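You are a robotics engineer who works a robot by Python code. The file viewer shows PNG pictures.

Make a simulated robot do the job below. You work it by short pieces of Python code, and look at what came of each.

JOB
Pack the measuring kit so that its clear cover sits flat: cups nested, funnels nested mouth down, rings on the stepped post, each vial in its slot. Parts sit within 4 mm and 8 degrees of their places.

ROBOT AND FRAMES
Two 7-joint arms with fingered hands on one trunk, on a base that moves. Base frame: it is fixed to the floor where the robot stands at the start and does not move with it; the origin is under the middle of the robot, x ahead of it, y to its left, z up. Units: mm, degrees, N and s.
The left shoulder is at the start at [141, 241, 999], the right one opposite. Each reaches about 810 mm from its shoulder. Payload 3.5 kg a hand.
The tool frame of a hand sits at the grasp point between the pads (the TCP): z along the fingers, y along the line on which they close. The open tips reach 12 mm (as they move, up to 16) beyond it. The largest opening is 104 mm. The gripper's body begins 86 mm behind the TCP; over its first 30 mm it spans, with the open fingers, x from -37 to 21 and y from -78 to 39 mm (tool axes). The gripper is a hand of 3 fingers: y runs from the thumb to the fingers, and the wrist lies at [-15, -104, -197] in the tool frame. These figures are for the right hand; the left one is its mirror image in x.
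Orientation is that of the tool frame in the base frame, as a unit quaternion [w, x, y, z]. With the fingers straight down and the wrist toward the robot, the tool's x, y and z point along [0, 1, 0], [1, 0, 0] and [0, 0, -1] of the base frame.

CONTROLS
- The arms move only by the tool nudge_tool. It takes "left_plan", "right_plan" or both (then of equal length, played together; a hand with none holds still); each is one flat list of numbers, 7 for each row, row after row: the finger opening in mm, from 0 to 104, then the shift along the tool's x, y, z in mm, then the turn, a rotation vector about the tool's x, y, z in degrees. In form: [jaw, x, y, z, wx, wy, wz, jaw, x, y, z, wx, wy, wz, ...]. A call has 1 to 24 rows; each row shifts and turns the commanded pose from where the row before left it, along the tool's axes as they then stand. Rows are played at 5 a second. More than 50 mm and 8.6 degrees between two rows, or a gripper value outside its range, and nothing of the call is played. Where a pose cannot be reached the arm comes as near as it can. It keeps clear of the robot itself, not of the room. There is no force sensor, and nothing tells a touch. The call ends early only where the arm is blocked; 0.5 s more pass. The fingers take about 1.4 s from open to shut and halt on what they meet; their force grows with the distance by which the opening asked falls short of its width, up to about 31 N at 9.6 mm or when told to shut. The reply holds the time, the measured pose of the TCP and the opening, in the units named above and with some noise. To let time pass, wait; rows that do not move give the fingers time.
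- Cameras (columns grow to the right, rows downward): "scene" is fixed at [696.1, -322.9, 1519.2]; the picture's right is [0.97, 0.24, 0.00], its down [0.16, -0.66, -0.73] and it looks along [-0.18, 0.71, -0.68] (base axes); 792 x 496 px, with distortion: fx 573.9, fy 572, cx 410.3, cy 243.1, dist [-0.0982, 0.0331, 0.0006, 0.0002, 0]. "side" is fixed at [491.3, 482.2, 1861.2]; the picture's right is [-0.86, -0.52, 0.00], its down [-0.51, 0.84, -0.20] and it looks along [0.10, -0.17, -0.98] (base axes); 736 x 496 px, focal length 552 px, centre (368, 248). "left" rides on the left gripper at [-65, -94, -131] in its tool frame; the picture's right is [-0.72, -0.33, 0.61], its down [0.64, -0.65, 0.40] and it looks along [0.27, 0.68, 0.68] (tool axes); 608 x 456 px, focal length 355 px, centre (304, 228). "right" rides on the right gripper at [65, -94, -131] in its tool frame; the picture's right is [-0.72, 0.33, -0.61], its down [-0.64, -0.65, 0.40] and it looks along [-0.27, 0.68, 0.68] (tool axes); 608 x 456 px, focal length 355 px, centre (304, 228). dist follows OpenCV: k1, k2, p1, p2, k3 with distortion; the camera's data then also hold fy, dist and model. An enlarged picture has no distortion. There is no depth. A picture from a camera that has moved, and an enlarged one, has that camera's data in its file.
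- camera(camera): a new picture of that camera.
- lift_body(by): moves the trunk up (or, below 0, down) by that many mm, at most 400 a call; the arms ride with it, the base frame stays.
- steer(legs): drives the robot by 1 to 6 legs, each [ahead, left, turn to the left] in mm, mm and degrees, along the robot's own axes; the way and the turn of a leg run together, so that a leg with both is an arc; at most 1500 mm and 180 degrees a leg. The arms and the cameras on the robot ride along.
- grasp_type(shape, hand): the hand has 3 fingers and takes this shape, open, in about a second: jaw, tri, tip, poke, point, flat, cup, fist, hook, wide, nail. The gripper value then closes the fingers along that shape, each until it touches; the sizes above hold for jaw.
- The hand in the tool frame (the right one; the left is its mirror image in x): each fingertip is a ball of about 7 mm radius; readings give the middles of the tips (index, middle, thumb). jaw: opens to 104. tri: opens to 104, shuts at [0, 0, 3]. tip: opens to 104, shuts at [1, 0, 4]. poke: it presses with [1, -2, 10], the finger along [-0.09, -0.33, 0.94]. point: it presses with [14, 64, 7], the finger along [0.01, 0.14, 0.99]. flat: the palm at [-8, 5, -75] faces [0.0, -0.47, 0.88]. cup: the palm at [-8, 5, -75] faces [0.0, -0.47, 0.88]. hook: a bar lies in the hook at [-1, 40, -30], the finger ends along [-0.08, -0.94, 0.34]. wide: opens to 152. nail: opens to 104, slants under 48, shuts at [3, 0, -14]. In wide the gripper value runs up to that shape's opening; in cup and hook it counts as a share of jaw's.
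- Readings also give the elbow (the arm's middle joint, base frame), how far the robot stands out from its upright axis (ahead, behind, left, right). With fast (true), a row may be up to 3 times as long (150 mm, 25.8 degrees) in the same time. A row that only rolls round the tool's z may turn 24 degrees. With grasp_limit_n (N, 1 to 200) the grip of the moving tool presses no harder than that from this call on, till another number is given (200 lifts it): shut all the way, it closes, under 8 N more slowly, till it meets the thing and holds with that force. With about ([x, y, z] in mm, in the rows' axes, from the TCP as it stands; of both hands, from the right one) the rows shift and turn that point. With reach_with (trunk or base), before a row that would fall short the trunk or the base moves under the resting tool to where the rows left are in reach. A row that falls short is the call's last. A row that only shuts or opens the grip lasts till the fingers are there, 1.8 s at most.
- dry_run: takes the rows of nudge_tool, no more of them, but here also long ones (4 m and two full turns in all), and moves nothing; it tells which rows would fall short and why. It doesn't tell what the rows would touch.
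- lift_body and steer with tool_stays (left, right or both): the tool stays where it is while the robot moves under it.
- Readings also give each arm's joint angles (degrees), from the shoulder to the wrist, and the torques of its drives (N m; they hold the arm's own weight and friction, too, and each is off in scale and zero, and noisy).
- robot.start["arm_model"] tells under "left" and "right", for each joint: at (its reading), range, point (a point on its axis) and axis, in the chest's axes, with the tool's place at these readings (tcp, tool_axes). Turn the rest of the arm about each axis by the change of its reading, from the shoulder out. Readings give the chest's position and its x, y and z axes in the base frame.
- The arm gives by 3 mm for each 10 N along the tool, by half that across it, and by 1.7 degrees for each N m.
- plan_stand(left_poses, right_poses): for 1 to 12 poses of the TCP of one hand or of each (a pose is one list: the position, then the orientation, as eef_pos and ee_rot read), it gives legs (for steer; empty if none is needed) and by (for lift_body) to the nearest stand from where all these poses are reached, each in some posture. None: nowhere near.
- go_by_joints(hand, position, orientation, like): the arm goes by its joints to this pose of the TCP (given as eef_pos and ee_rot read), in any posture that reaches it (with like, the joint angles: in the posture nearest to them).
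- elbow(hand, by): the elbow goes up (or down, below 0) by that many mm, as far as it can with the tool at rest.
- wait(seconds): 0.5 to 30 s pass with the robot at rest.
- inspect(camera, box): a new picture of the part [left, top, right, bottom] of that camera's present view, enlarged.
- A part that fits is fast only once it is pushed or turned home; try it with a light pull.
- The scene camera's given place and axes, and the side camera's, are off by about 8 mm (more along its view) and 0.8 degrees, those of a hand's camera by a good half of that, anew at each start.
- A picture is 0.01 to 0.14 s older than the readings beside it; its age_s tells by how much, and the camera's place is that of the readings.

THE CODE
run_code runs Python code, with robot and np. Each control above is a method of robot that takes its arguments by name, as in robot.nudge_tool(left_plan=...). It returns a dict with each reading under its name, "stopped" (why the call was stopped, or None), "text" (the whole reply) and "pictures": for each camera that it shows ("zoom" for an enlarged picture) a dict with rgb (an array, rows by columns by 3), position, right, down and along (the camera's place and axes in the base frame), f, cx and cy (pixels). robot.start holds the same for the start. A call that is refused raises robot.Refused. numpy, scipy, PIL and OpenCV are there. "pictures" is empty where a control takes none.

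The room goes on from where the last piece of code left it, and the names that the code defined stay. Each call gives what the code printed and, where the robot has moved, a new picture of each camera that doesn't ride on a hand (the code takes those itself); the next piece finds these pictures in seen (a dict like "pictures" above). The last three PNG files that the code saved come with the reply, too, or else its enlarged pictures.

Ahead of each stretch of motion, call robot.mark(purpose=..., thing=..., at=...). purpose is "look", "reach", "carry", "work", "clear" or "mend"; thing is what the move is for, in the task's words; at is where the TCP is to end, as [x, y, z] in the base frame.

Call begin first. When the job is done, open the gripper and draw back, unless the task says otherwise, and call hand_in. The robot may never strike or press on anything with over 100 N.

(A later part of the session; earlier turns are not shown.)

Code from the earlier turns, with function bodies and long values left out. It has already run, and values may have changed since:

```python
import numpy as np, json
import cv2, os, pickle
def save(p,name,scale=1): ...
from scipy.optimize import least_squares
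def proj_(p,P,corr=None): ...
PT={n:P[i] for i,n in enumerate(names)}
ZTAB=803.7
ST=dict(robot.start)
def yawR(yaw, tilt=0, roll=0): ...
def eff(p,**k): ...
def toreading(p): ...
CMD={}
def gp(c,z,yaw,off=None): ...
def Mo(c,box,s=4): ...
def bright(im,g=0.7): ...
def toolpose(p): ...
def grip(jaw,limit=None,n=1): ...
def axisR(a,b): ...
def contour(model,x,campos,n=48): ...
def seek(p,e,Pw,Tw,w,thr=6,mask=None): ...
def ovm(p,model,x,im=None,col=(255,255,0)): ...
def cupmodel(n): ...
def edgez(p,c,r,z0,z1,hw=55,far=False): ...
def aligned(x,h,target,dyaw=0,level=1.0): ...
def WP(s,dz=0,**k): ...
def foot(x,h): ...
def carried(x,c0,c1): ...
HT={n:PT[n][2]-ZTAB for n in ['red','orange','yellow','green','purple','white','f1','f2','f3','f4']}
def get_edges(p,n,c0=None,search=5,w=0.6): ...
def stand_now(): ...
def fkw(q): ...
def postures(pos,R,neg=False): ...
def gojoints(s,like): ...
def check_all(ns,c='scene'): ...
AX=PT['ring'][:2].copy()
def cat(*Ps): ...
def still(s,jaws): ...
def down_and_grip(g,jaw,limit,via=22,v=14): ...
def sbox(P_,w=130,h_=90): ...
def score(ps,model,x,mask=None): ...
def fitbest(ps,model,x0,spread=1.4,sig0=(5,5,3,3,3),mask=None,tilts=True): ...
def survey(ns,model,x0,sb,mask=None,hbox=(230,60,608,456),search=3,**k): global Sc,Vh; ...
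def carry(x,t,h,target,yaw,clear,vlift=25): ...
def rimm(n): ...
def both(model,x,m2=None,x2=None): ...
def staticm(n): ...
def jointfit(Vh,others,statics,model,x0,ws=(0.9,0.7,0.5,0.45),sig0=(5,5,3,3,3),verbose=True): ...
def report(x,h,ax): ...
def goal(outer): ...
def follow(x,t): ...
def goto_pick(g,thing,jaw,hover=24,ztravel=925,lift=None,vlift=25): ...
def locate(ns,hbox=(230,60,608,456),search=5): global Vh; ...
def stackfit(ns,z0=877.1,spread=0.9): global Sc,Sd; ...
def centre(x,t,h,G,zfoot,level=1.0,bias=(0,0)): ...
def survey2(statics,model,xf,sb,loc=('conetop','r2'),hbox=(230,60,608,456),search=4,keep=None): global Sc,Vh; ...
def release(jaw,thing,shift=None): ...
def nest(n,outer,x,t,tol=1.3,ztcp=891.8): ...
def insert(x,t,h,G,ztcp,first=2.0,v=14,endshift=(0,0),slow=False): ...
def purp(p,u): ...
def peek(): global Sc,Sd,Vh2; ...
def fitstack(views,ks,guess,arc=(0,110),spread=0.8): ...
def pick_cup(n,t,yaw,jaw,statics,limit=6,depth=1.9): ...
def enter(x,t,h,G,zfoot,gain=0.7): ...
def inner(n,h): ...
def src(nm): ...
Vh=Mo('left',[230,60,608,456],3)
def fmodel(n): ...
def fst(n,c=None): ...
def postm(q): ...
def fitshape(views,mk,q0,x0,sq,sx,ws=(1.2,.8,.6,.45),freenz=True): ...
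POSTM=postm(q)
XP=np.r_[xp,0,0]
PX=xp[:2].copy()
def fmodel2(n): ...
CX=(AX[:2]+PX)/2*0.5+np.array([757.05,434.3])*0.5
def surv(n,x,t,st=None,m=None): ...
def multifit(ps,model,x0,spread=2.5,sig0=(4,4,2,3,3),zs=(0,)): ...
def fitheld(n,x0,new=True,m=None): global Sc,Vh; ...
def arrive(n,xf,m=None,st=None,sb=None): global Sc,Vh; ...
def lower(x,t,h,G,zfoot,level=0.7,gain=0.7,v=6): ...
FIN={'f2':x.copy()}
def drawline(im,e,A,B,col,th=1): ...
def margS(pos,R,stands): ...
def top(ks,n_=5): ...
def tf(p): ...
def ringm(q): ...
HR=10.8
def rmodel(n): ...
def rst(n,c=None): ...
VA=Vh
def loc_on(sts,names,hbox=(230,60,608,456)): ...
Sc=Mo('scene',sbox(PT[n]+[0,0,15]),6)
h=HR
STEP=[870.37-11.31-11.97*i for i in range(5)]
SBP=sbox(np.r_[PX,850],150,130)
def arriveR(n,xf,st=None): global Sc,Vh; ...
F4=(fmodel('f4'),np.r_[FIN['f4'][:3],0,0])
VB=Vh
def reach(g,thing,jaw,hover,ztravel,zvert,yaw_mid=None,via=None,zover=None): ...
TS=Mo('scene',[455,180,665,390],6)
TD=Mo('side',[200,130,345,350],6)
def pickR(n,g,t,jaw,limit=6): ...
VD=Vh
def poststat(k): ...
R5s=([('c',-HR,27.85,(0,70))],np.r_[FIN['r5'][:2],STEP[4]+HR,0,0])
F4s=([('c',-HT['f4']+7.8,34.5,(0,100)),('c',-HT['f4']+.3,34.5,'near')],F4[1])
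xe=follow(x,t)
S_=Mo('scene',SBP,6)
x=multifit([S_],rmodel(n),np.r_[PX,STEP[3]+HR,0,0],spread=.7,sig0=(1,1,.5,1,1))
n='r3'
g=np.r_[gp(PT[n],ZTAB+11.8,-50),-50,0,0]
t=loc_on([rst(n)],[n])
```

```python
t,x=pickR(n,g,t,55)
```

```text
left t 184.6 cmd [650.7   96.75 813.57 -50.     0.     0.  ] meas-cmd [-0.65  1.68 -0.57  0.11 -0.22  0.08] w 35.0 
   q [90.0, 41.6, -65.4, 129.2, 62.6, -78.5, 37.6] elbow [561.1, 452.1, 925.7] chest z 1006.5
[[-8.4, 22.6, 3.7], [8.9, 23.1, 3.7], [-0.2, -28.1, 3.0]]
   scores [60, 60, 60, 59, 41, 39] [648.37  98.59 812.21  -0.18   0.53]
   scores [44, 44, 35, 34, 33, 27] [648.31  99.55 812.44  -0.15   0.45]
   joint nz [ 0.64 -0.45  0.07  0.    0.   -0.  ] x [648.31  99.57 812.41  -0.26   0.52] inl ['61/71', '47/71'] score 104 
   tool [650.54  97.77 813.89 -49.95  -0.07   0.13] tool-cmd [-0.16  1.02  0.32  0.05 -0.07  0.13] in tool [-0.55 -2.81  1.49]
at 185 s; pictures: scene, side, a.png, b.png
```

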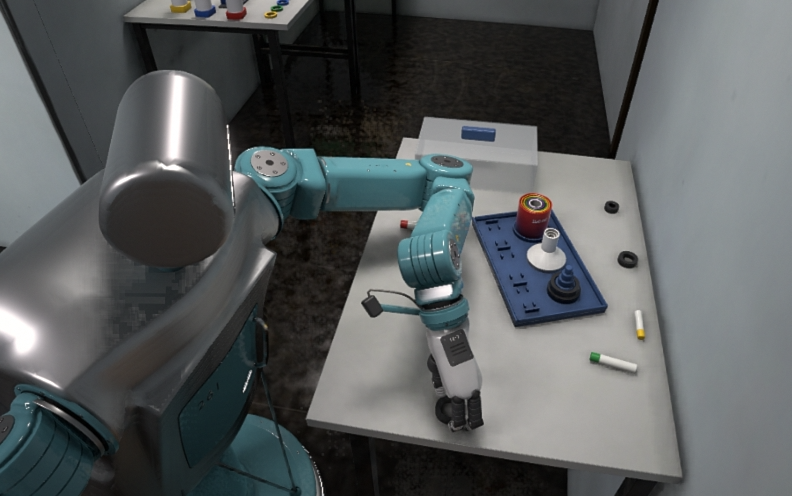

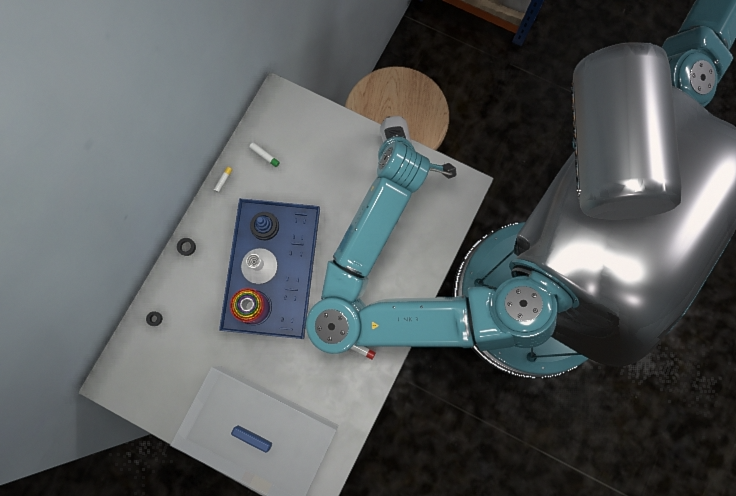

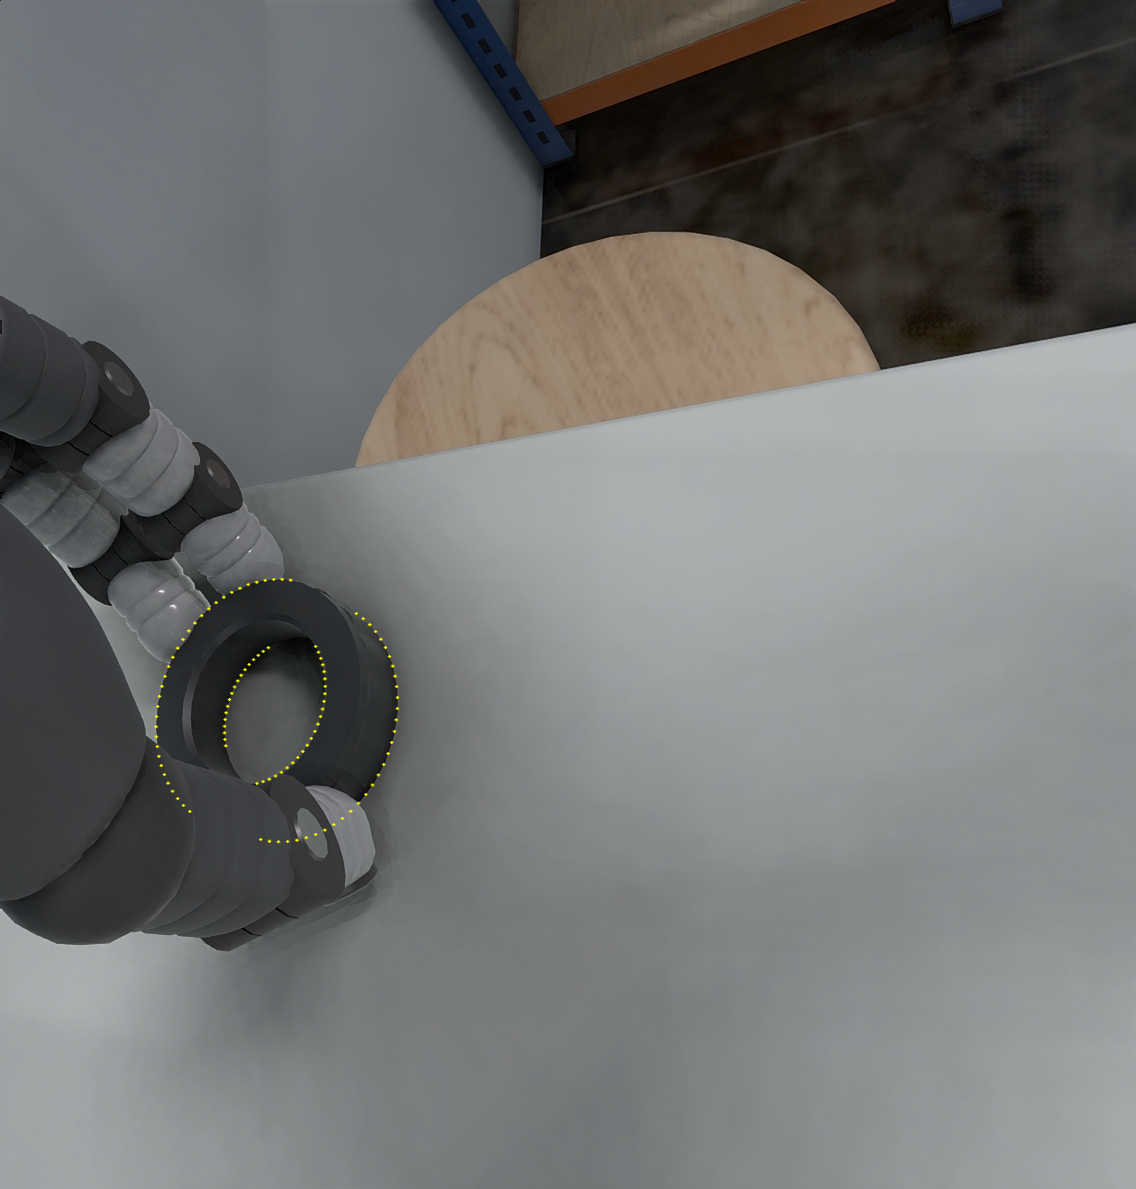

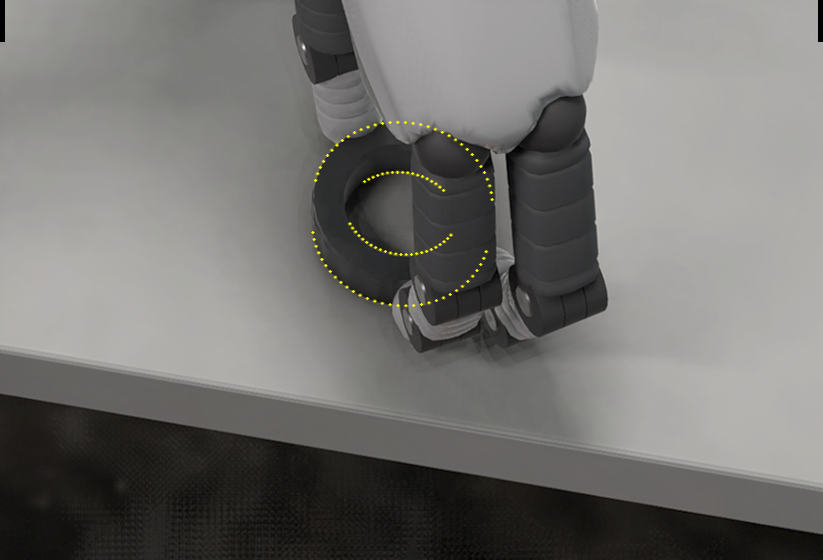

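```python
_contour0=contour if '_contour0' not in globals() else _contour0
def contour(model,x,campos,n=48):
    if callable(model): return model(x,campos)
    return _contour0(model,x,campos,n)
def segpts(segs,campos,step=4.0):
    Ps=[];Ts=[];ids=[]
    for i,(A,B,N) in enumerate(segs):
        L=np.linalg.norm(B-A); k=max(3,int(L/step)); u=(np.arange(k)+.5)/k
        Ps.append(A+u[:,None]*(B-A)); Ts.append(np.tile((B-A)/L,(k,1))); ids+=[i]*k
    return np.vstack(Ps),np.vstack(Ts),np.array(ids)
TP=dict(th=115.1,ox=0.,oy=0.,A1=129.6,Cf=57.8,Cn=102.,zt=820.,w=6.,zc=816.,zf=811.3,sl=-67.1,
        bA=-111.,bB=-51.4,bC=38.4,bD=113.3,bw=3.,blA=13.,blB=15.,blC=15.,blD=14.,bz=820.3,
        tA1=-97.4,tA2=-64.6,tB1=-31.4,tB2=19.2,tC1=55.,tC2=96.9,sA=8.3,sB=10.3,sC=9.3,zA=817.3,zB=819.5,zC=818.5,tl=7.,tw=2.6)
def T3(q,a,c,z):
    th=np.radians(q['th']); return np.array([CX[0]+q['ox']+a*np.cos(th)+c*np.sin(th),CX[1]+q['oy']+a*np.sin(th)-c*np.cos(th),z])
def TL(q,P_):
    th=np.radians(q['th']); d=np.array(P_[:2])-CX-[q['ox'],q['oy']]; return np.array([d[0]*np.cos(th)+d[1]*np.sin(th),d[0]*np.sin(th)-d[1]*np.cos(th)])
def boxes(q):
    B=[('bar'+k,q['b'+k],q['sl'],q['bw']/2,q['bl'+k],q['bz']) for k in 'ABCD']
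    for k in 'ABC':
        for j in '12':
            for sg in(1,-1): B.append((k+j+'oi'[sg<0],q['t'+k+j],q['sl']+sg*q['s'+k],q['tl']/2,q['tw']/2,q['z'+k]))
    return B
def traysegs(q,cam0,rim=True,slots=True,skip=(),m=8):
    # visibility is decided from the fixed position cam0, so that the number of points stays the same
    ca,cc=TL(TP,cam0); S=[]; P=lambda a,c,z:T3(q,a,c,z); A1,Cf,Cn,w=q['A1'],q['Cf'],q['Cn'],q['w']; T=TP
    def add(p0,p1,L,step): 
        k=max(3,int(L/step)); S.append((p0,p1,k))
    if rim:
        for nm,c_,sg in(('far',Cf,1),('near',-Cn,-1)):
            if nm in skip: continue
            add(P(-A1+m,c_,q['zt']),P(A1-m,c_,q['zt']),240,5); add(P(-A1+m,c_-sg*w,q['zc']),P(A1-m,c_-sg*w,q['zc']),240,5)
            if sg*((T['Cf'] if sg>0 else -T['Cn'])-cc)>25: add(P(-A1+m,c_-sg*w,q['zf']),P(A1-m,c_-sg*w,q['zf']),240,5)
        for nm,a_,sg in(('left',A1,1),('right',-A1,-1)):
            if nm in skip: continue
            add(P(a_,-Cn+m,q['zt']),P(a_,Cf-m,q['zt']),140,5); add(P(a_-sg*w,-Cn+m,q['zc']),P(a_-sg*w,Cf-m,q['zc']),140,5)
            if sg*(sg*T['A1']-ca)>25: add(P(a_-sg*w,-Cn+m,q['zf']),P(a_-sg*w,Cf-m,q['zf']),140,5)
    if slots:
        for (nm,a,c,ha,hc,z),(_,a0,c0,ha0,hc0,_z) in zip(boxes(q),boxes(TP)):
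            if nm in skip or nm[0] in skip: continue
            for sg in(1,-1):
                zz=q['zf'] if sg*(ca-a0)>0 else z; add(P(a+sg*ha,c-hc*.75,zz),P(a+sg*ha,c+hc*.75,zz),2*hc0,2.5)
                zz=q['zf'] if sg*(cc-c0)>0 else z; add(P(a-ha*.75,c+sg*hc,zz),P(a+ha*.75,c+sg*hc,zz),2*ha0,1.5)
    Ps=[];Ts=[]
    for A,B,k in S:
        u=(np.arange(k)+.5)/k; Ps.append(A+u[:,None]*(B-A)); Ts.append(np.tile((B-A)/np.linalg.norm(B-A),(k,1)))
    Ps=np.vstack(Ps); return Ps,np.vstack(Ts),np.zeros(len(Ps),int)
def drawP(p,Ps,im=None,col=(255,255,0),r=14,e=None):
    im=(bright(p['rgb']) if im is None else im).copy(); e=e or eff(p); ok=(Ps-e['position'])@e['along']>10
    for u in proj_(e,Ps[ok])-0.5:
        if abs(u).max()<5000: cv2.circle(im,(int(u[0]*16),int(u[1]*16)),r,col,-1,cv2.LINE_AA,4)
    return im
def fitgen(views,ptsf,q0,sig,free_nz,extra=None,ws=(1.4,1.0,.7,.5,.45),thr=3,nzs=(1.,1.,.7,.08,.08,.08),verbose=True):
    keys=list(sig); nq=len(keys); v0=np.r_[[q0[k] for k in keys],np.concatenate([views[i].get('nz',np.zeros(6)) for i in free_nz]+[[]])]; v=v0.copy()
    sg=np.r_[[sig[k] for k in keys],np.tile(nzs,len(free_nz))]; e0=[eff(p) for p in views]
    def cons(v):
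        q=dict(q0); q.update(zip(keys,v[:nq])); out=[]
        for i,p in enumerate(views):
            e=eff(p,nz=v[nq+6*free_nz.index(i):][:6]) if i in free_nz else e0[i]
            Pw,Tw=ptsf(q,e0[i]['position'],i)[:2]
            if extra and i in free_nz:
                for m_,x_ in extra(i):
                    c=contour(m_,x_,e0[i]['position']); Pw=np.vstack([Pw,c[0]]); Tw=np.vstack([Tw,c[1]])
            out.append((p,e,Pw,Tw))
        return q,out
    for w in ws:
        ms=[seek(p,e,Pw,Tw,w,thr=thr) for p,e,Pw,Tw in cons(v)[1]]; s0=max(.12,w/4)
        def raw(v): return [(((proj_(e,Pw)-m[0])*m[1]).sum(1)/m[2])[m[3]] for (p,e,Pw,Tw),m in zip(cons(v)[1],ms)]
        def res(v):
            d=np.concatenate(raw(v))/s0; return np.r_[np.sign(d)*np.sqrt(np.log1p(d*d))*.5,(v-v0)/sg]
        v=least_squares(res,v,x_scale=sg,max_nfev=15).x
    q=cons(v)[0]; rr=raw(v); sc=sum(np.exp(-0.5*(d/0.22)**2).sum() for d in rr)
    if verbose: print({k:round(float(q[k]),2) for k in keys},[f'{(np.abs(d)<0.3).sum()}/{len(m[3])}' for d,m in zip(rr,ms)],round(sc),'dnz',np.round(v[nq:]-v0[nq:],2))
    return q,{i:v[nq+6*j:][:6] for j,i in enumerate(free_nz)},sc
VW=[TS,TD,VA,VB,VD]
sig={k:(0.15 if k=='th' else .3 if k in('ox','oy') else 1.0) for k in TP}
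import time; t0=time.time()
TQ,nzs_,_=fitgen(VW,lambda q,c,i:traysegs(q,c),TP,sig,[2,3,4],extra=lambda i:[poststat(3)])
print(time.time()-t0)
save(drawP(TS,traysegs(TQ,eff(TS)['position'])[0]),'a.png'); save(drawP(TD,traysegs(TQ,eff(TD)['position'])[0]),'b.png'); e_=eff(VD,nz=nzs_[4]); save(drawP(VD,traysegs(TQ,e_['position'])[0],e=e_)[400:,400:],'c.png',1.5)
```

```text
{'th': 115.13, 'ox': 0.18, 'oy': -0.32, 'A1': 129.66, 'Cf': 57.78, 'Cn': 101.67, 'zt': 820.39, 'w': 5.03, 'zc': 816.2, 'zf': 811.29, 'sl': -67.05, 'bA': -110.69, 'bB': -50.82, 'bC': 39.09, 'bD': 114.01, 'bw': 2.51, 'blA': 11.72, 'blB': 15.37, 'blC': 14.84, 'blD': 13.83, 'bz': 820.11, 'tA1': -97.25, 'tA2': -64.26, 'tB1': -31.34, 'tB2': 19.61, 'tC1': 55.58, 'tC2': 97.48, 'sA': 8.29, 'sB': 10.28, 'sC': 9.27, 'zA': 817.08, 'zB': 818.99, 'zC': 818.09, 'tl': 7.44, 'tw': 2.44} ['633/662', '650/662', '337/785', '323/785', '305/785'] 2081 dnz [-0.25 -0.09  0.07 -0.05  0.04 -0.01 -0.46 -0.7   0.68 -0.02  0.08  0.03 -0.32 -0.49  0.54 -0.03  0.05  0.05]
74.84576535224915
at 185 s; pictures: a.png, b.png, c.png
```

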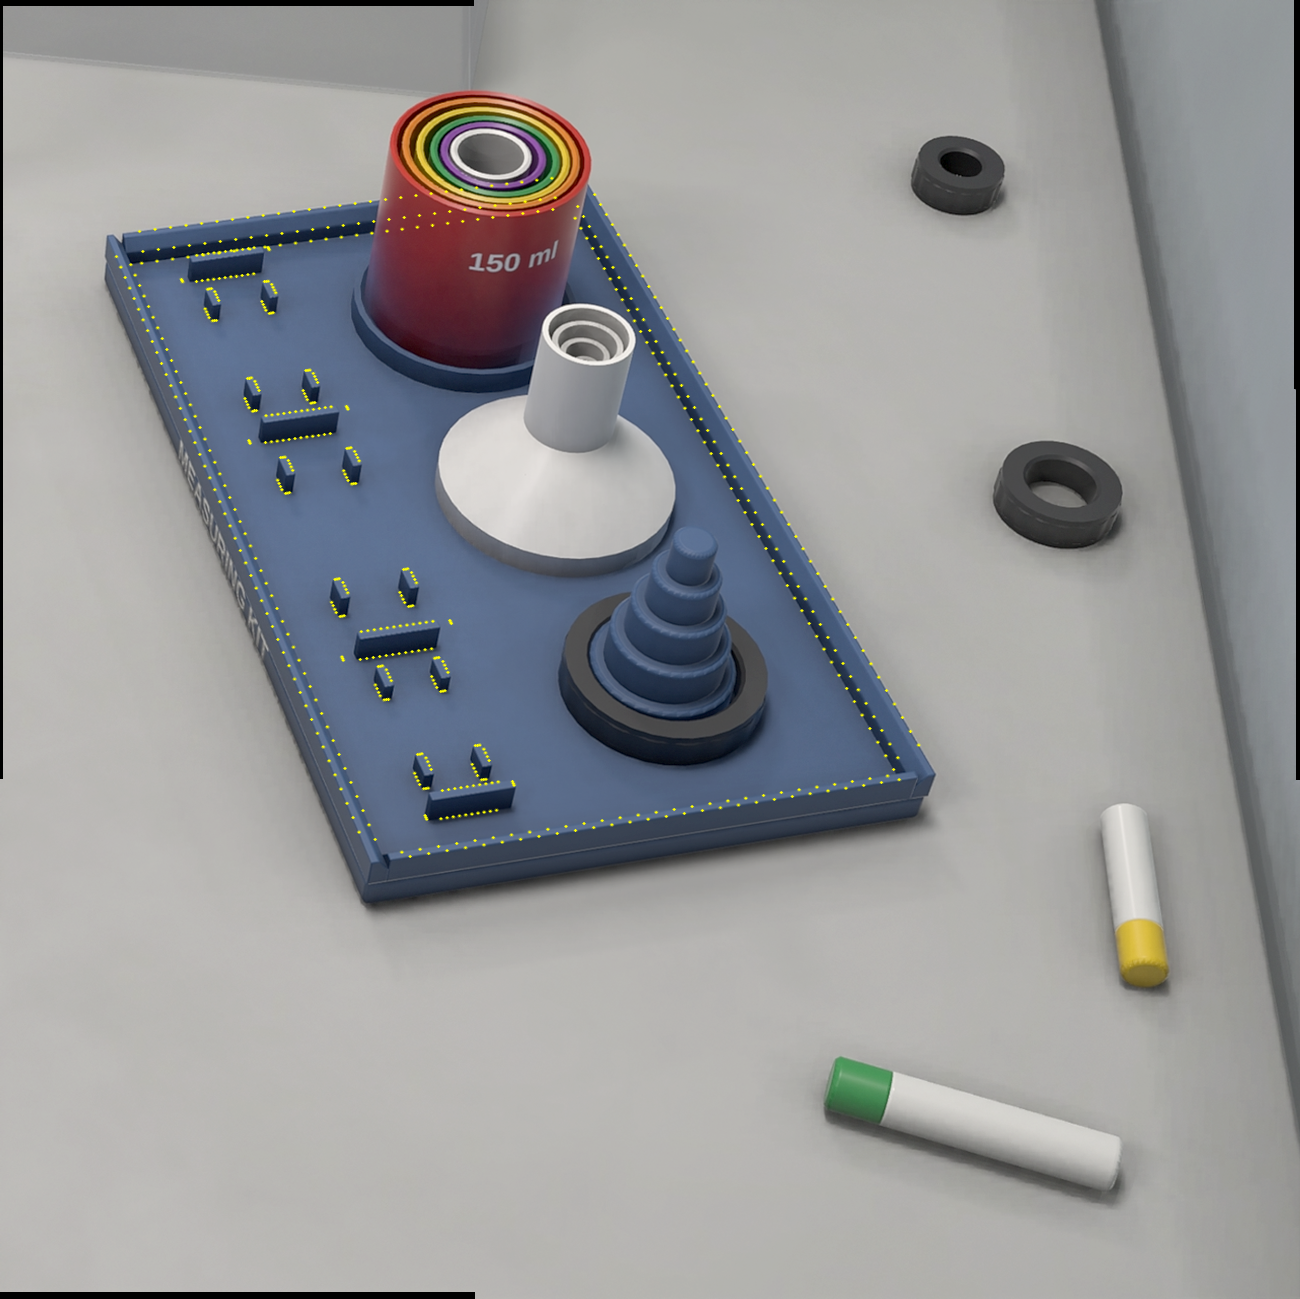

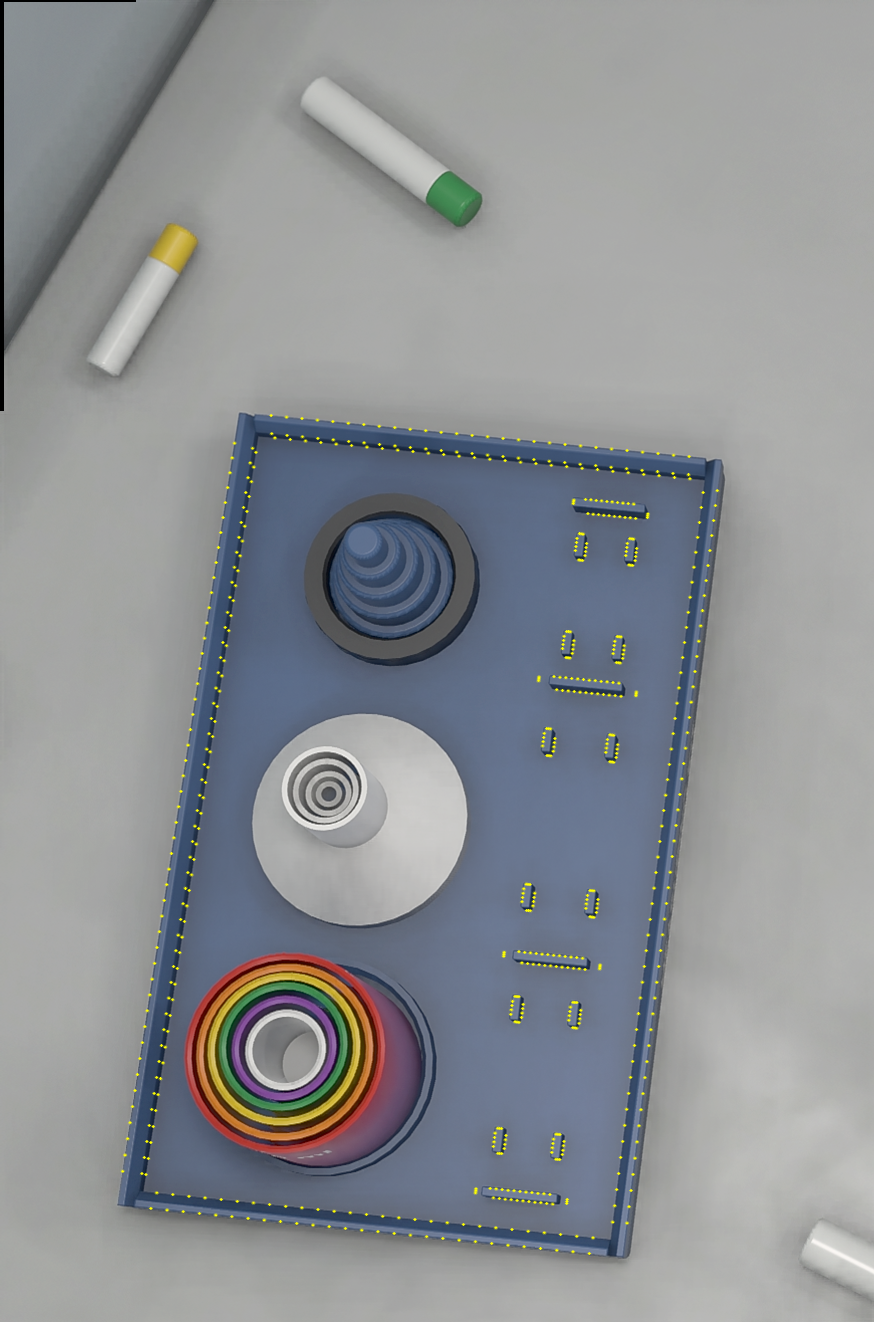

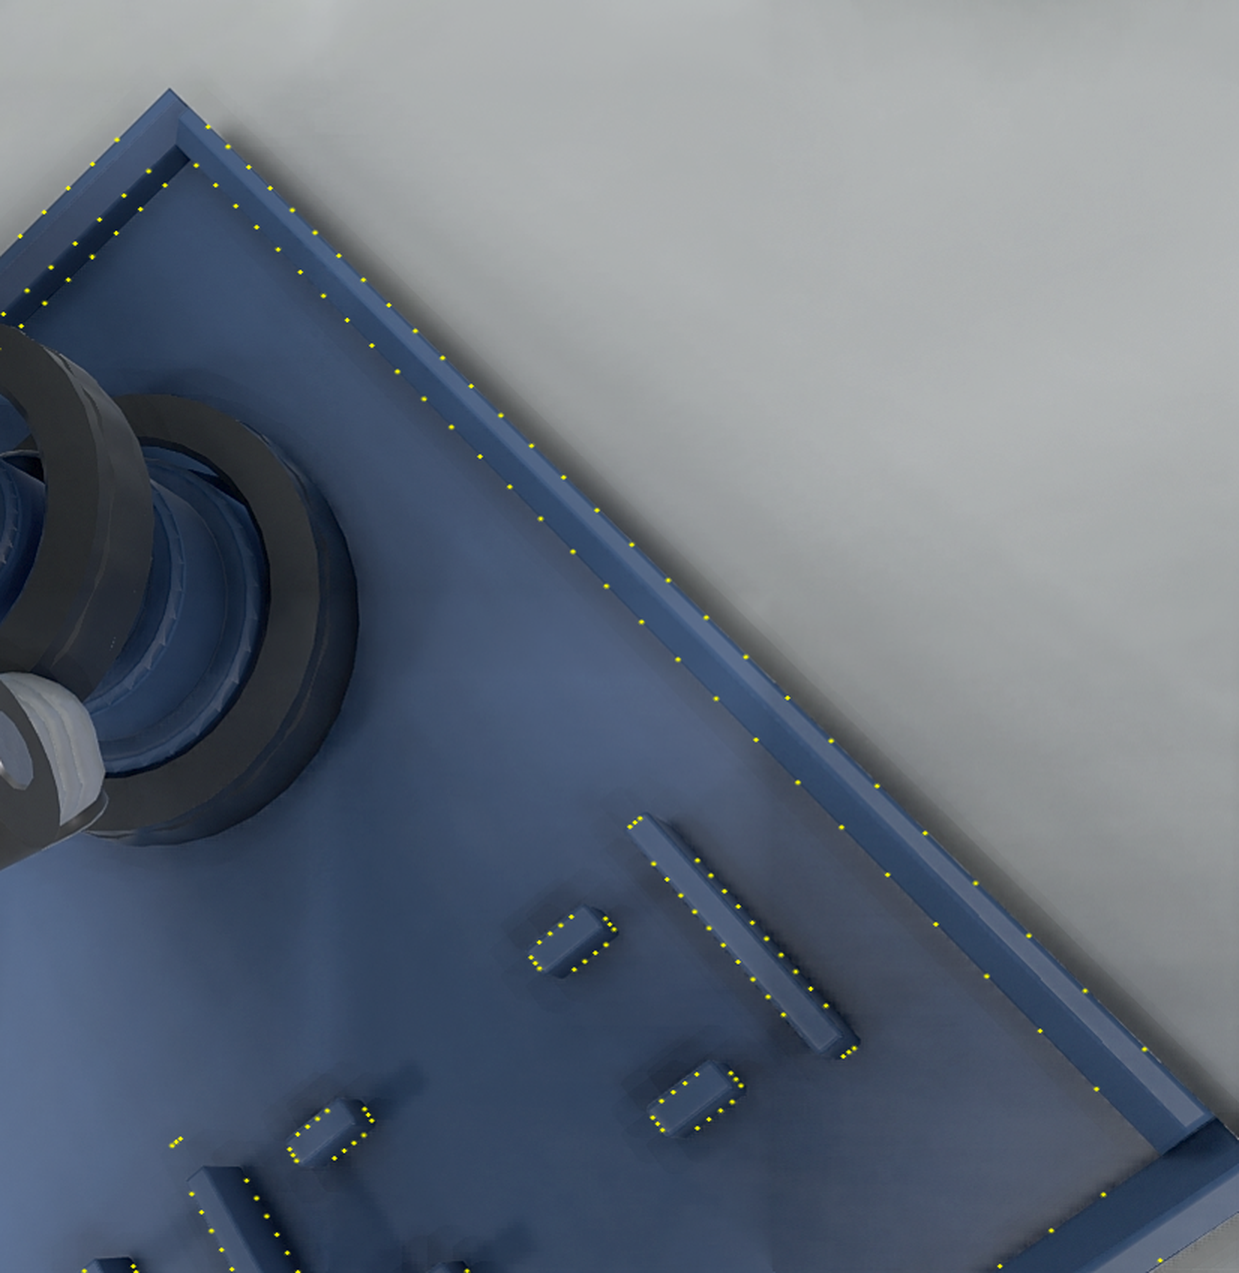

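```python
TP=dict(TQ); TP.update(blB=11.7,blC=11.7,blD=11.7)
def fixed(Ps,Ts): 
    ids=np.zeros(len(Ps),int); return (lambda x,c:(Ps,Ts,ids),np.zeros(5))
def traystat(p,skip=(),keep=None):
    e=eff(p); Ps,Ts,_=traysegs(TP,e['position'],skip=skip); ok=(Ps-e['position'])@e['along']>10; u=proj_(e,Ps); H_,W_=p['rgb'].shape[:2]
    ok&=(u[:,0]>10)&(u[:,0]<W_-10)&(u[:,1]>10)&(u[:,1]<H_-10)
    if keep is not None: ok&=keep(Ps,u)
    return fixed(Ps[ok],Ts[ok])
def hloc(stf,hbox=(200,40,608,456),new=True,spread=2.0):
    """new hand picture, placed against fixed things"""
    global Vh
    if new: Vh=Mo('left',list(hbox),3)
    Vh['nz']=np.zeros(6); p_,R_=toolpose(Vh); base=(CMD['left'][:3]-p_)*.5; best_=None; st=stf(Vh)
    for d in [(0,0),(1,0),(-1,0),(0,1),(0,-1)]:
        Vh['nz']=np.r_[base+[d[0]*spread,d[1]*spread,0],0,0,0]
        t,_,sc=jointfit(Vh,[],st,None,np.zeros(5),ws=(1.4,.9,.6,.45),verbose=False)
        if best_ is None or sc>best_[0]: best_=(sc,Vh['nz'].copy(),t)
    Vh['nz']=best_[1]; print('   located, score',round(best_[0]),'tool',best_[2],'tool-cmd',best_[2]-CMD['left']); return best_[2],st
def arriveR(n,xf,k=2):
    global Sc
    m=rmodel(n); Sc=Mo('scene',SBP,6)
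    t,st=hloc(lambda p:[poststat(k),traystat(p,keep=lambda P_,u:u[:,0]>420)])
    x=multifit([Vh,Sc],m,xf(t),spread=1.2)
    t,x,_=jointfit(Vh,[Sc],st,m,x,verbose=False); t,x,_=jointfit(Vh,[Sc],st,m,x)
    print('   expected',xf(t)); return t,x
robot.mark(purpose='carry',thing='middle ring',at=list(toreading([PX[0],PX[1],STEP[2]+12])))
xf=carry(x,t,h,np.r_[PX,863.0],20,888,vlift=16)
print(ST['left_fingertips'])
t,x=arriveR(n,xf,3); report(x,h,PX); both(rmodel(n),x,*traystat(Vh))
```

```text
left t 188.1 cmd [793.19 364.52 875.26  20.    -0.56   0.13] meas-cmd [-0.76 -0.3  -2.36 -0.18 -0.17 -0.09] w 34.0 
   q [96.5, 60.5, -59.2, 107.8, 55.4, -95.4, 62.5] elbow [503.9, 525.1, 976.7] chest z 1006.7
[[-8.4, 22.6, 3.7], [8.1, 22.3, 3.3], [-0.4, -27.6, 3.0]]
   located, score 196 tool [791.93 364.32 874.09  19.74  -0.51   0.21] tool-cmd [-1.26 -0.2  -1.17 -0.25  0.05  0.08]
   scores [119, 119, 118, 118, 107, 97] [790.88 363.25 873.01   0.49  -1.09]
   joint nz [-1.78 -0.72 -0.43  0.09 -0.04  0.08] x [790.92 363.27 873.02   0.43  -1.07] inl ['66/123', '145/150', '61/71', '64/71'] score 312 
   tool [791.95 364.31 874.19  19.77  -0.54   0.19] tool-cmd [-1.24 -0.21 -1.08 -0.23  0.02  0.05] in tool [-0.63 -1.31  1.18]
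   expected [789.48 362.84 872.72  -0.11   0.04]
foot z 862.22 foot off [0.12 0.44] top off [0.2  0.23] lean [ 0.43 -1.07]
at 188 s; pictures: scene, side, a.png, b.png
```

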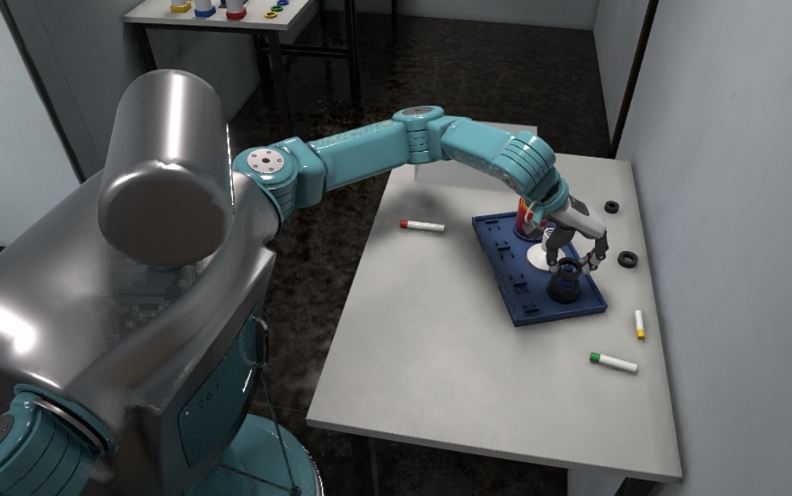

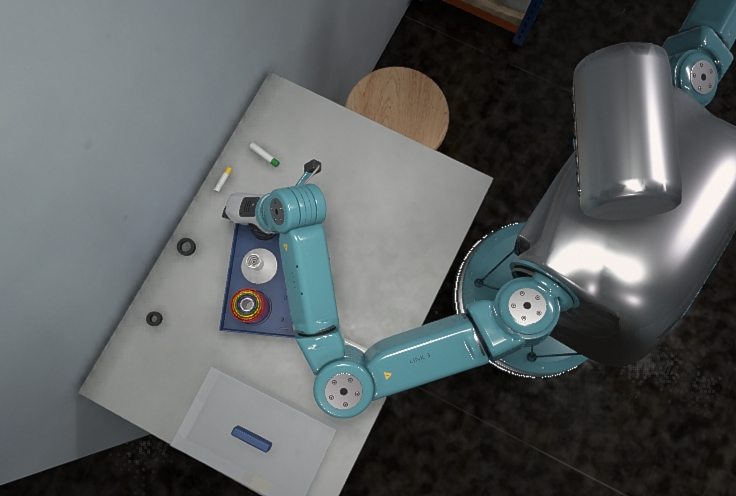

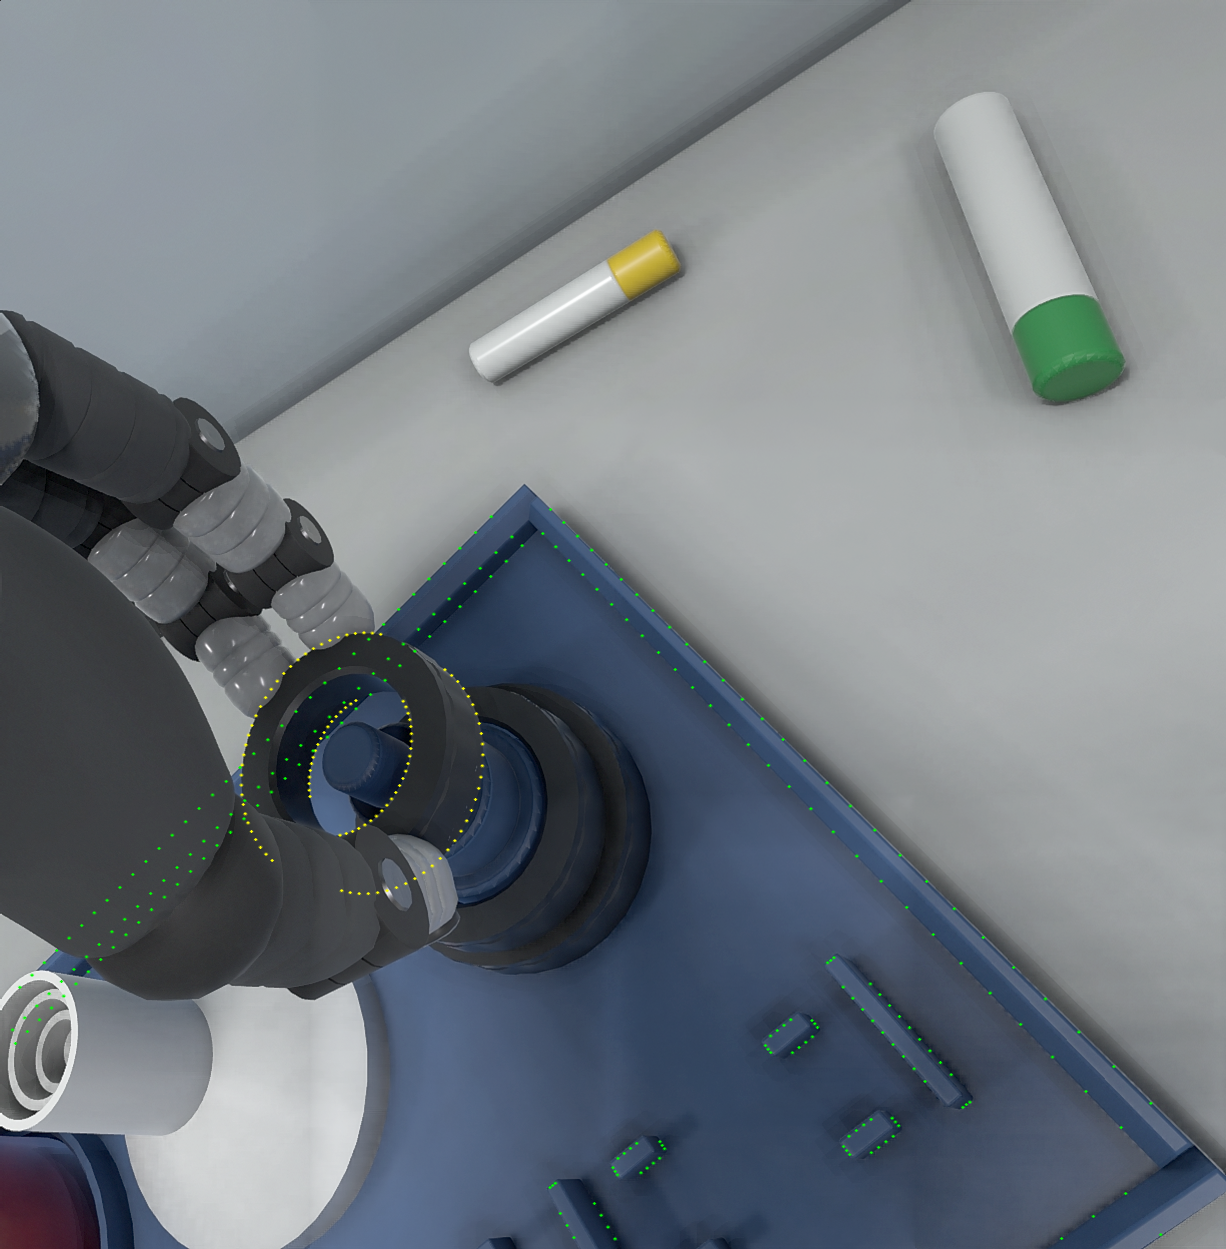

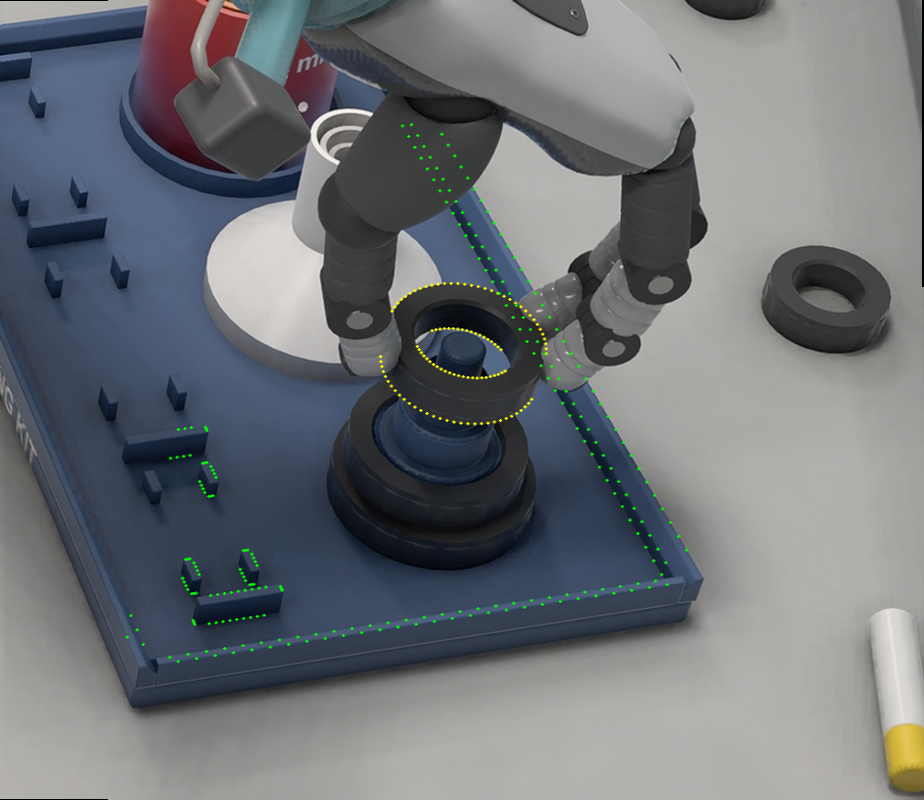

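```python
VE=Vh
lower(x,t,h,PX,STEP[2]+0.6,level=0.6,gain=0.6,v=5)
print(ST['left_fingertips'])
t,x=arriveR(n,follow(x,t),2); report(x,h,PX); both(rmodel(n),x)
```

```text
left t 189.9 cmd [791.83 364.18 847.68  19.99  -0.54  -0.56] meas-cmd [-0.6  -0.56  0.12  0.34 -0.02  0.17] w 33.0 
   q [95.7, 62.0, -62.5, 109.3, 54.5, -91.8, 65.5] elbow [499.1, 529.6, 971.0] chest z 1005.1
[[-8.9, 22.7, 5.4], [8.9, 22.5, 2.8], [-0.4, -27.6, 3.0]]
   located, score 198 tool [791.3  363.36 849.15  20.28  -0.55  -0.4 ] tool-cmd [-0.53 -0.82  1.47  0.29 -0.01  0.16]
   scores [104, 104, 93, 90, 88, 88] [790.29 362.04 847.9    1.92  -3.32]
   joint nz [-0.86 -0.15  0.3  -0.04  0.03  0.11] x [790.35 362.09 847.87   1.89  -3.36] inl ['82/82', '136/138', '58/71', '57/71'] score 302 
   tool [791.27 363.33 849.28  20.29  -0.54  -0.39] tool-cmd [-0.55 -0.85  1.6   0.3  -0.    0.17] in tool [-0.83 -1.28  1.43]
   expected [790.26 362.27 848.12   0.24  -0.53]
foot z 837.09 foot off [-0.72 -0.31] top off [-0.37 -0.94] lean [ 1.89 -3.36]
at 190 s; pictures: scene, side, a.png, b.png
```

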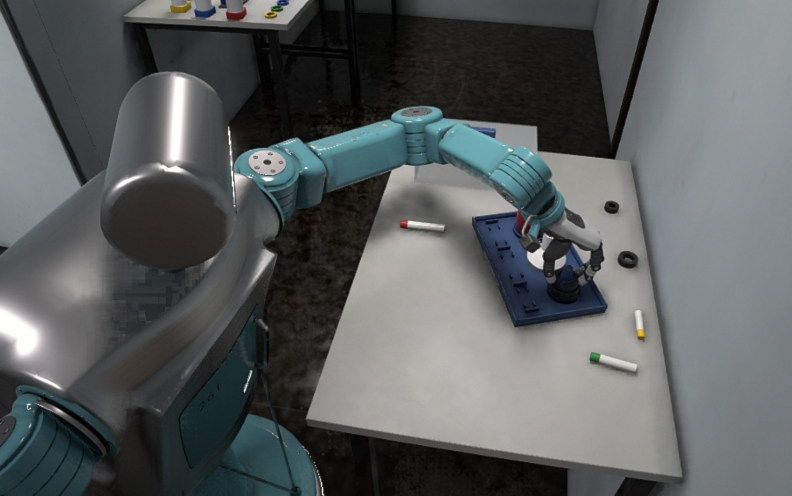

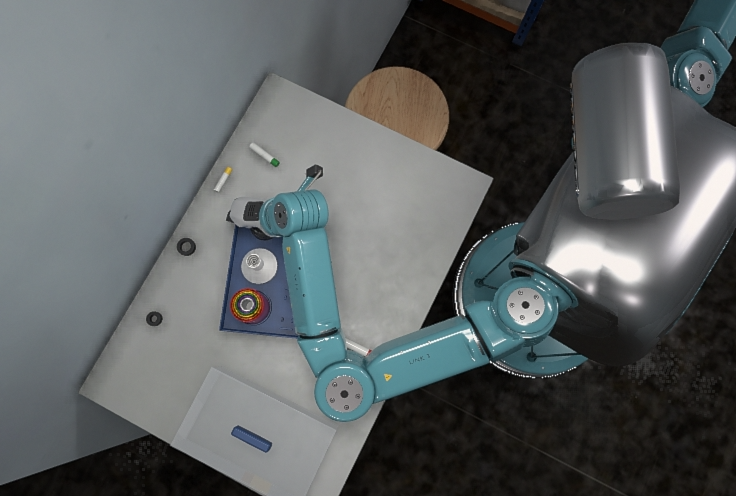

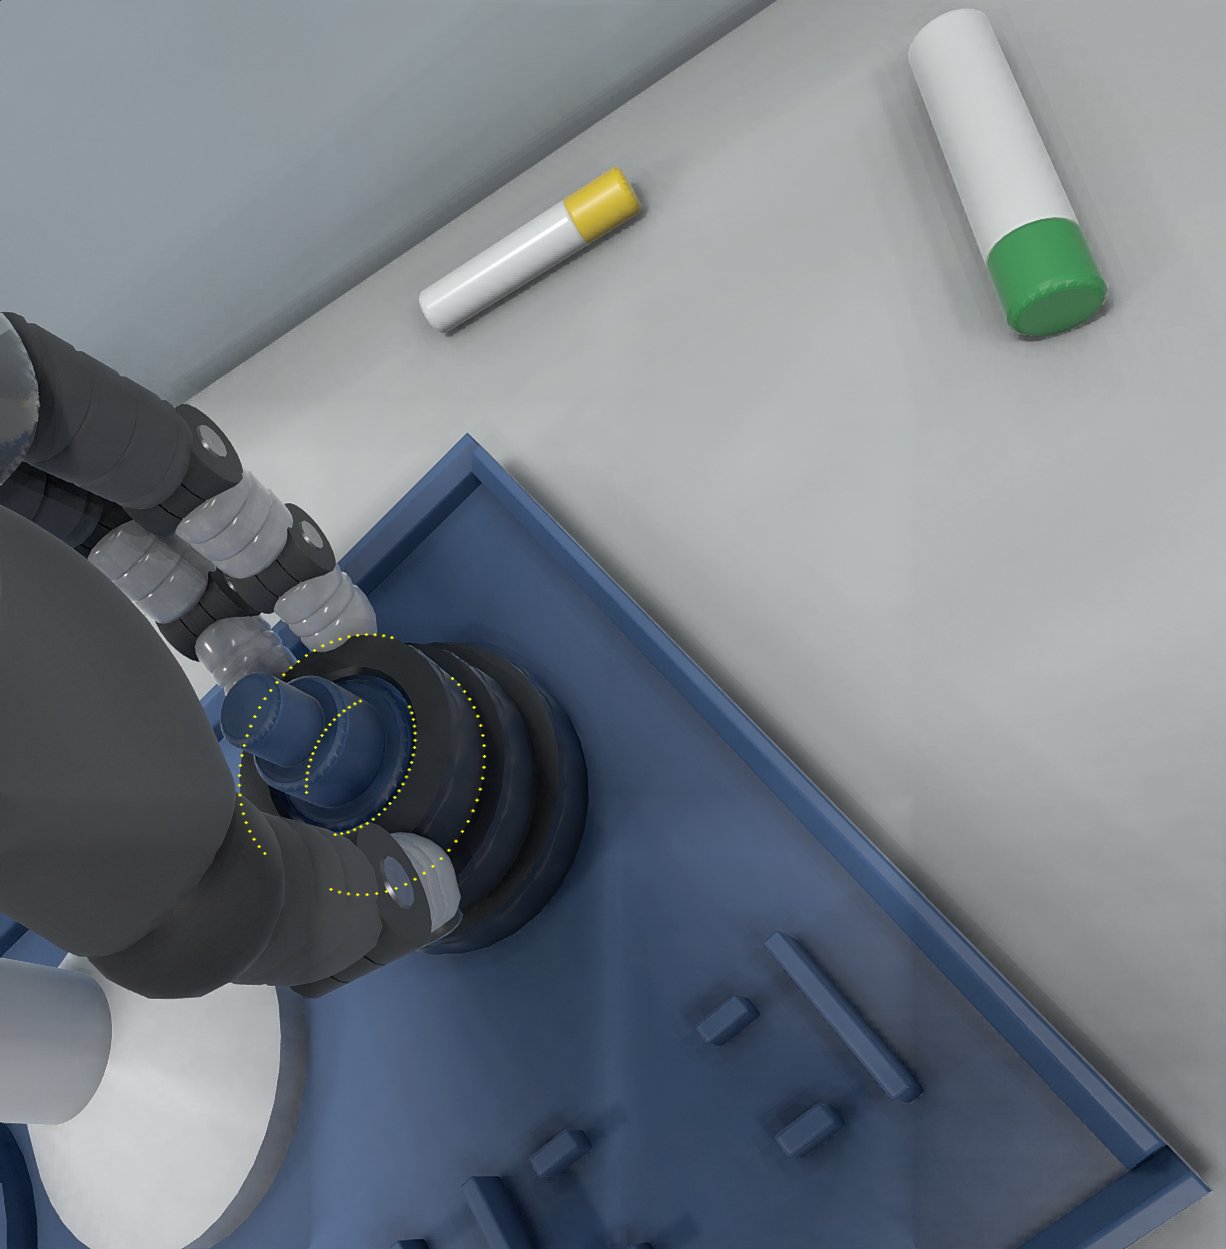

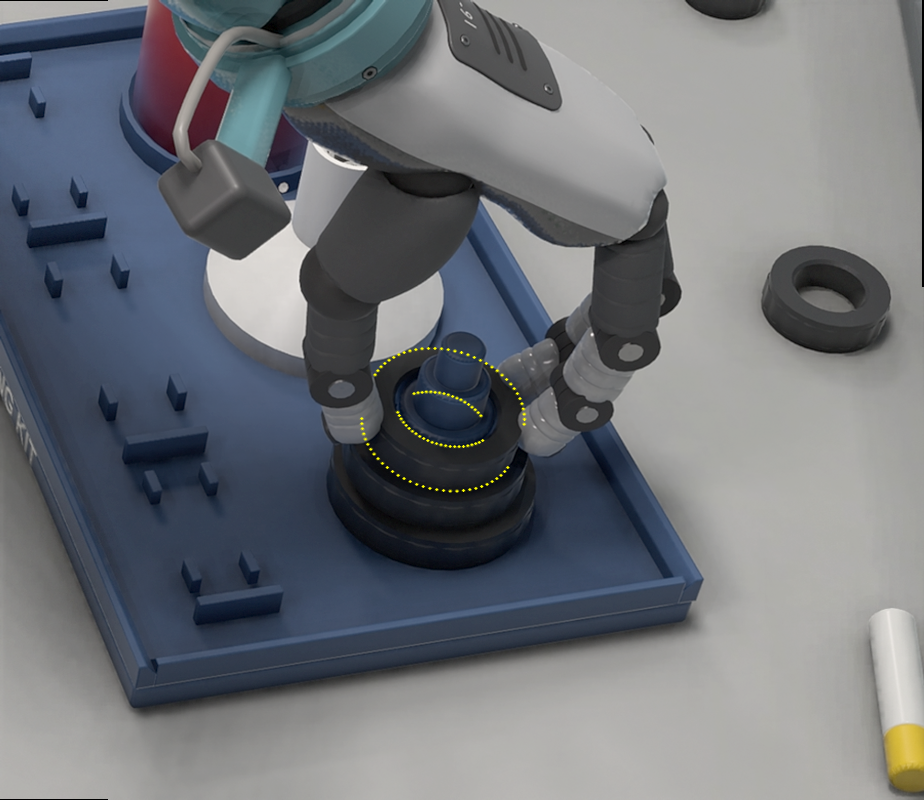

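```python
release(50,'middle ring')
S_=Mo('scene',SBP,6); x=multifit([S_],rmodel(n),np.r_[PX,STEP[2]+HR,0,0],spread=.7,sig0=(1,1,.5,1,1)); report(x,h,PX); FIN[n]=x.copy(); save(ovm(S_,rmodel(n),x),'b.png')
check_all(['r2','r1'])
def handballs(o):
    B=[]; yt=o/2+7
    for x_,ex in((-8.8,0),(9.5,5)):
        tip=np.array([x_,yt,4]); dip=np.array([x_,19+0.45*o+ex*.4,-8]); pip=np.array([x_,33+0.255*o+ex,-32]); mcp=np.array([x_*1.3,27,-75])
        for a,b,ra,rb in((tip,dip,7.5,9),(dip,pip,9,9.5),(pip,mcp,9.5,12)):
            for u in np.linspace(0,1,4): B.append(np.r_[a+(b-a)*u,ra+(rb-ra)*u])
    tip=np.array([0,-yt,3]); ip=np.array([0,-(17+0.44*o),-16]); mp=np.array([0,-(30+0.2*o),-52]); cm=np.array([0,-25,-90])
    for a,b,ra,rb in((tip,ip,7.5,9.5),(ip,mp,9.5,12),(mp,cm,14,19)):
        for u in np.linspace(0,1,4): B.append(np.r_[a+(b-a)*u,ra+(rb-ra)*u])
    B+=[[-6,18,-88,19],[12,18,-88,19],[-3,-10,-108,22],[15,-10,-108,22],[8,-50,-135,42],[12,-75,-165,45],[15,-104,-197,52],[-68,-102,-139,20]]
    return np.array(B,float)
WN=np.array([np.cos(np.radians(3.78)),np.sin(np.radians(3.78))]); WD=np.array([948.6,487])@WN
def clear(s,o,verbose=False):
    B=handballs(o); P_=B[:,:3]@yawR(*s[3:]).T+s[:3]; r=B[:,3]; out={'wall':WD-P_[:,:2]@WN-r}
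    def cyl(c,R_,top):
        d=np.hypot(*(P_[:,:2]-c).T)-R_; dz=P_[:,2]-top; return np.where((d>0)&(dz>0),np.hypot(d,dz),np.maximum(d,dz))-r
    out['cups']=cyl(AX[:2]+[-.9,1.3],29.9,877.2); out['funnel']=np.min([cyl(CX,13,875)]+[cyl(CX,34.5-21.5*u,819.2+21.2*u) for u in np.linspace(0,1,6)],0)
    out['post']=np.min([cyl(PX,13.9+3.5*i,STEP[i]+HR) for i in range(5)],0)
    return {k:(round(float(v.min()),1),int(v.argmin())) for k,v in out.items()}
def clearpath(PL):
    res=[clear(s,o) for s,o in zip(PL[0][1:],PL[1])]; return {k:min((r[k][0],i,r[k][1]) for i,r in enumerate(res)) for k in res[0]}
for yw in(60,65,69,73,77): print(yw,clear(np.r_[PT['r2'][:2],813.5,yw,0,0],48)['wall'])
for yw in(0,20,30,40,50,60): print('r1',yw,clear(np.r_[PT['r1'][:2],813.5,yw,0,0],42),margS([*PT['r1'][:2],814],yawR(yw),[(150.4,64.3,-5)])[0])
```

```text
left t 191.3 cmd [791.83 364.18 847.68  19.99  -0.54  -0.56] meas-cmd [-0.6  -0.76 -0.08  0.34 -0.18  0.2 ] w 50.0 
   q [95.6, 62.0, -62.5, 109.2, 54.5, -91.8, 65.4] elbow [496.7, 532.8, 974.3] chest z 1005.1
   scores [57, 57, 57, 57, 57, 57] [790.14 362.94 845.89   0.08  -0.31]
foot z 835.1 foot off [-0.6  -0.04] top off [-0.59 -0.09] lean [ 0.08 -0.31]
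r2:0.0(0.68) r1:0.0(0.75)
60 (4.0, 7)
65 (6.9, 7)
69 (6.9, 43)
73 (-1.5, 43)
77 (-9.7, 43)
r1 0 {'wall': (5.0, 19), 'cups': (65.1, 43), 'funnel': (113.2, 43), 'post': (176.8, 43)} [5.69]
r1 20 {'wall': (9.8, 7), 'cups': (71.8, 43), 'funnel': (97.0, 43), 'post': (149.1, 43)} [21.96]
r1 30 {'wall': (11.2, 7), 'cups': (82.3, 43), 'funnel': (97.6, 43), 'post': (141.8, 43)} [26.07]
r1 40 {'wall': (13.8, 7), 'cups': (88.2, 41), 'funnel': (104.1, 43), 'post': (139.9, 43)} [27.19]
r1 50 {'wall': (17.7, 7), 'cups': (88.0, 41), 'funnel': (115.7, 43), 'post': (143.8, 43)} [25.26]
r1 60 {'wall': (22.6, 7), 'cups': (90.2, 41), 'funnel': (119.8, 42), 'post': (153.0, 43)} [20.38]
at 191 s; pictures: scene, side, b.png
```

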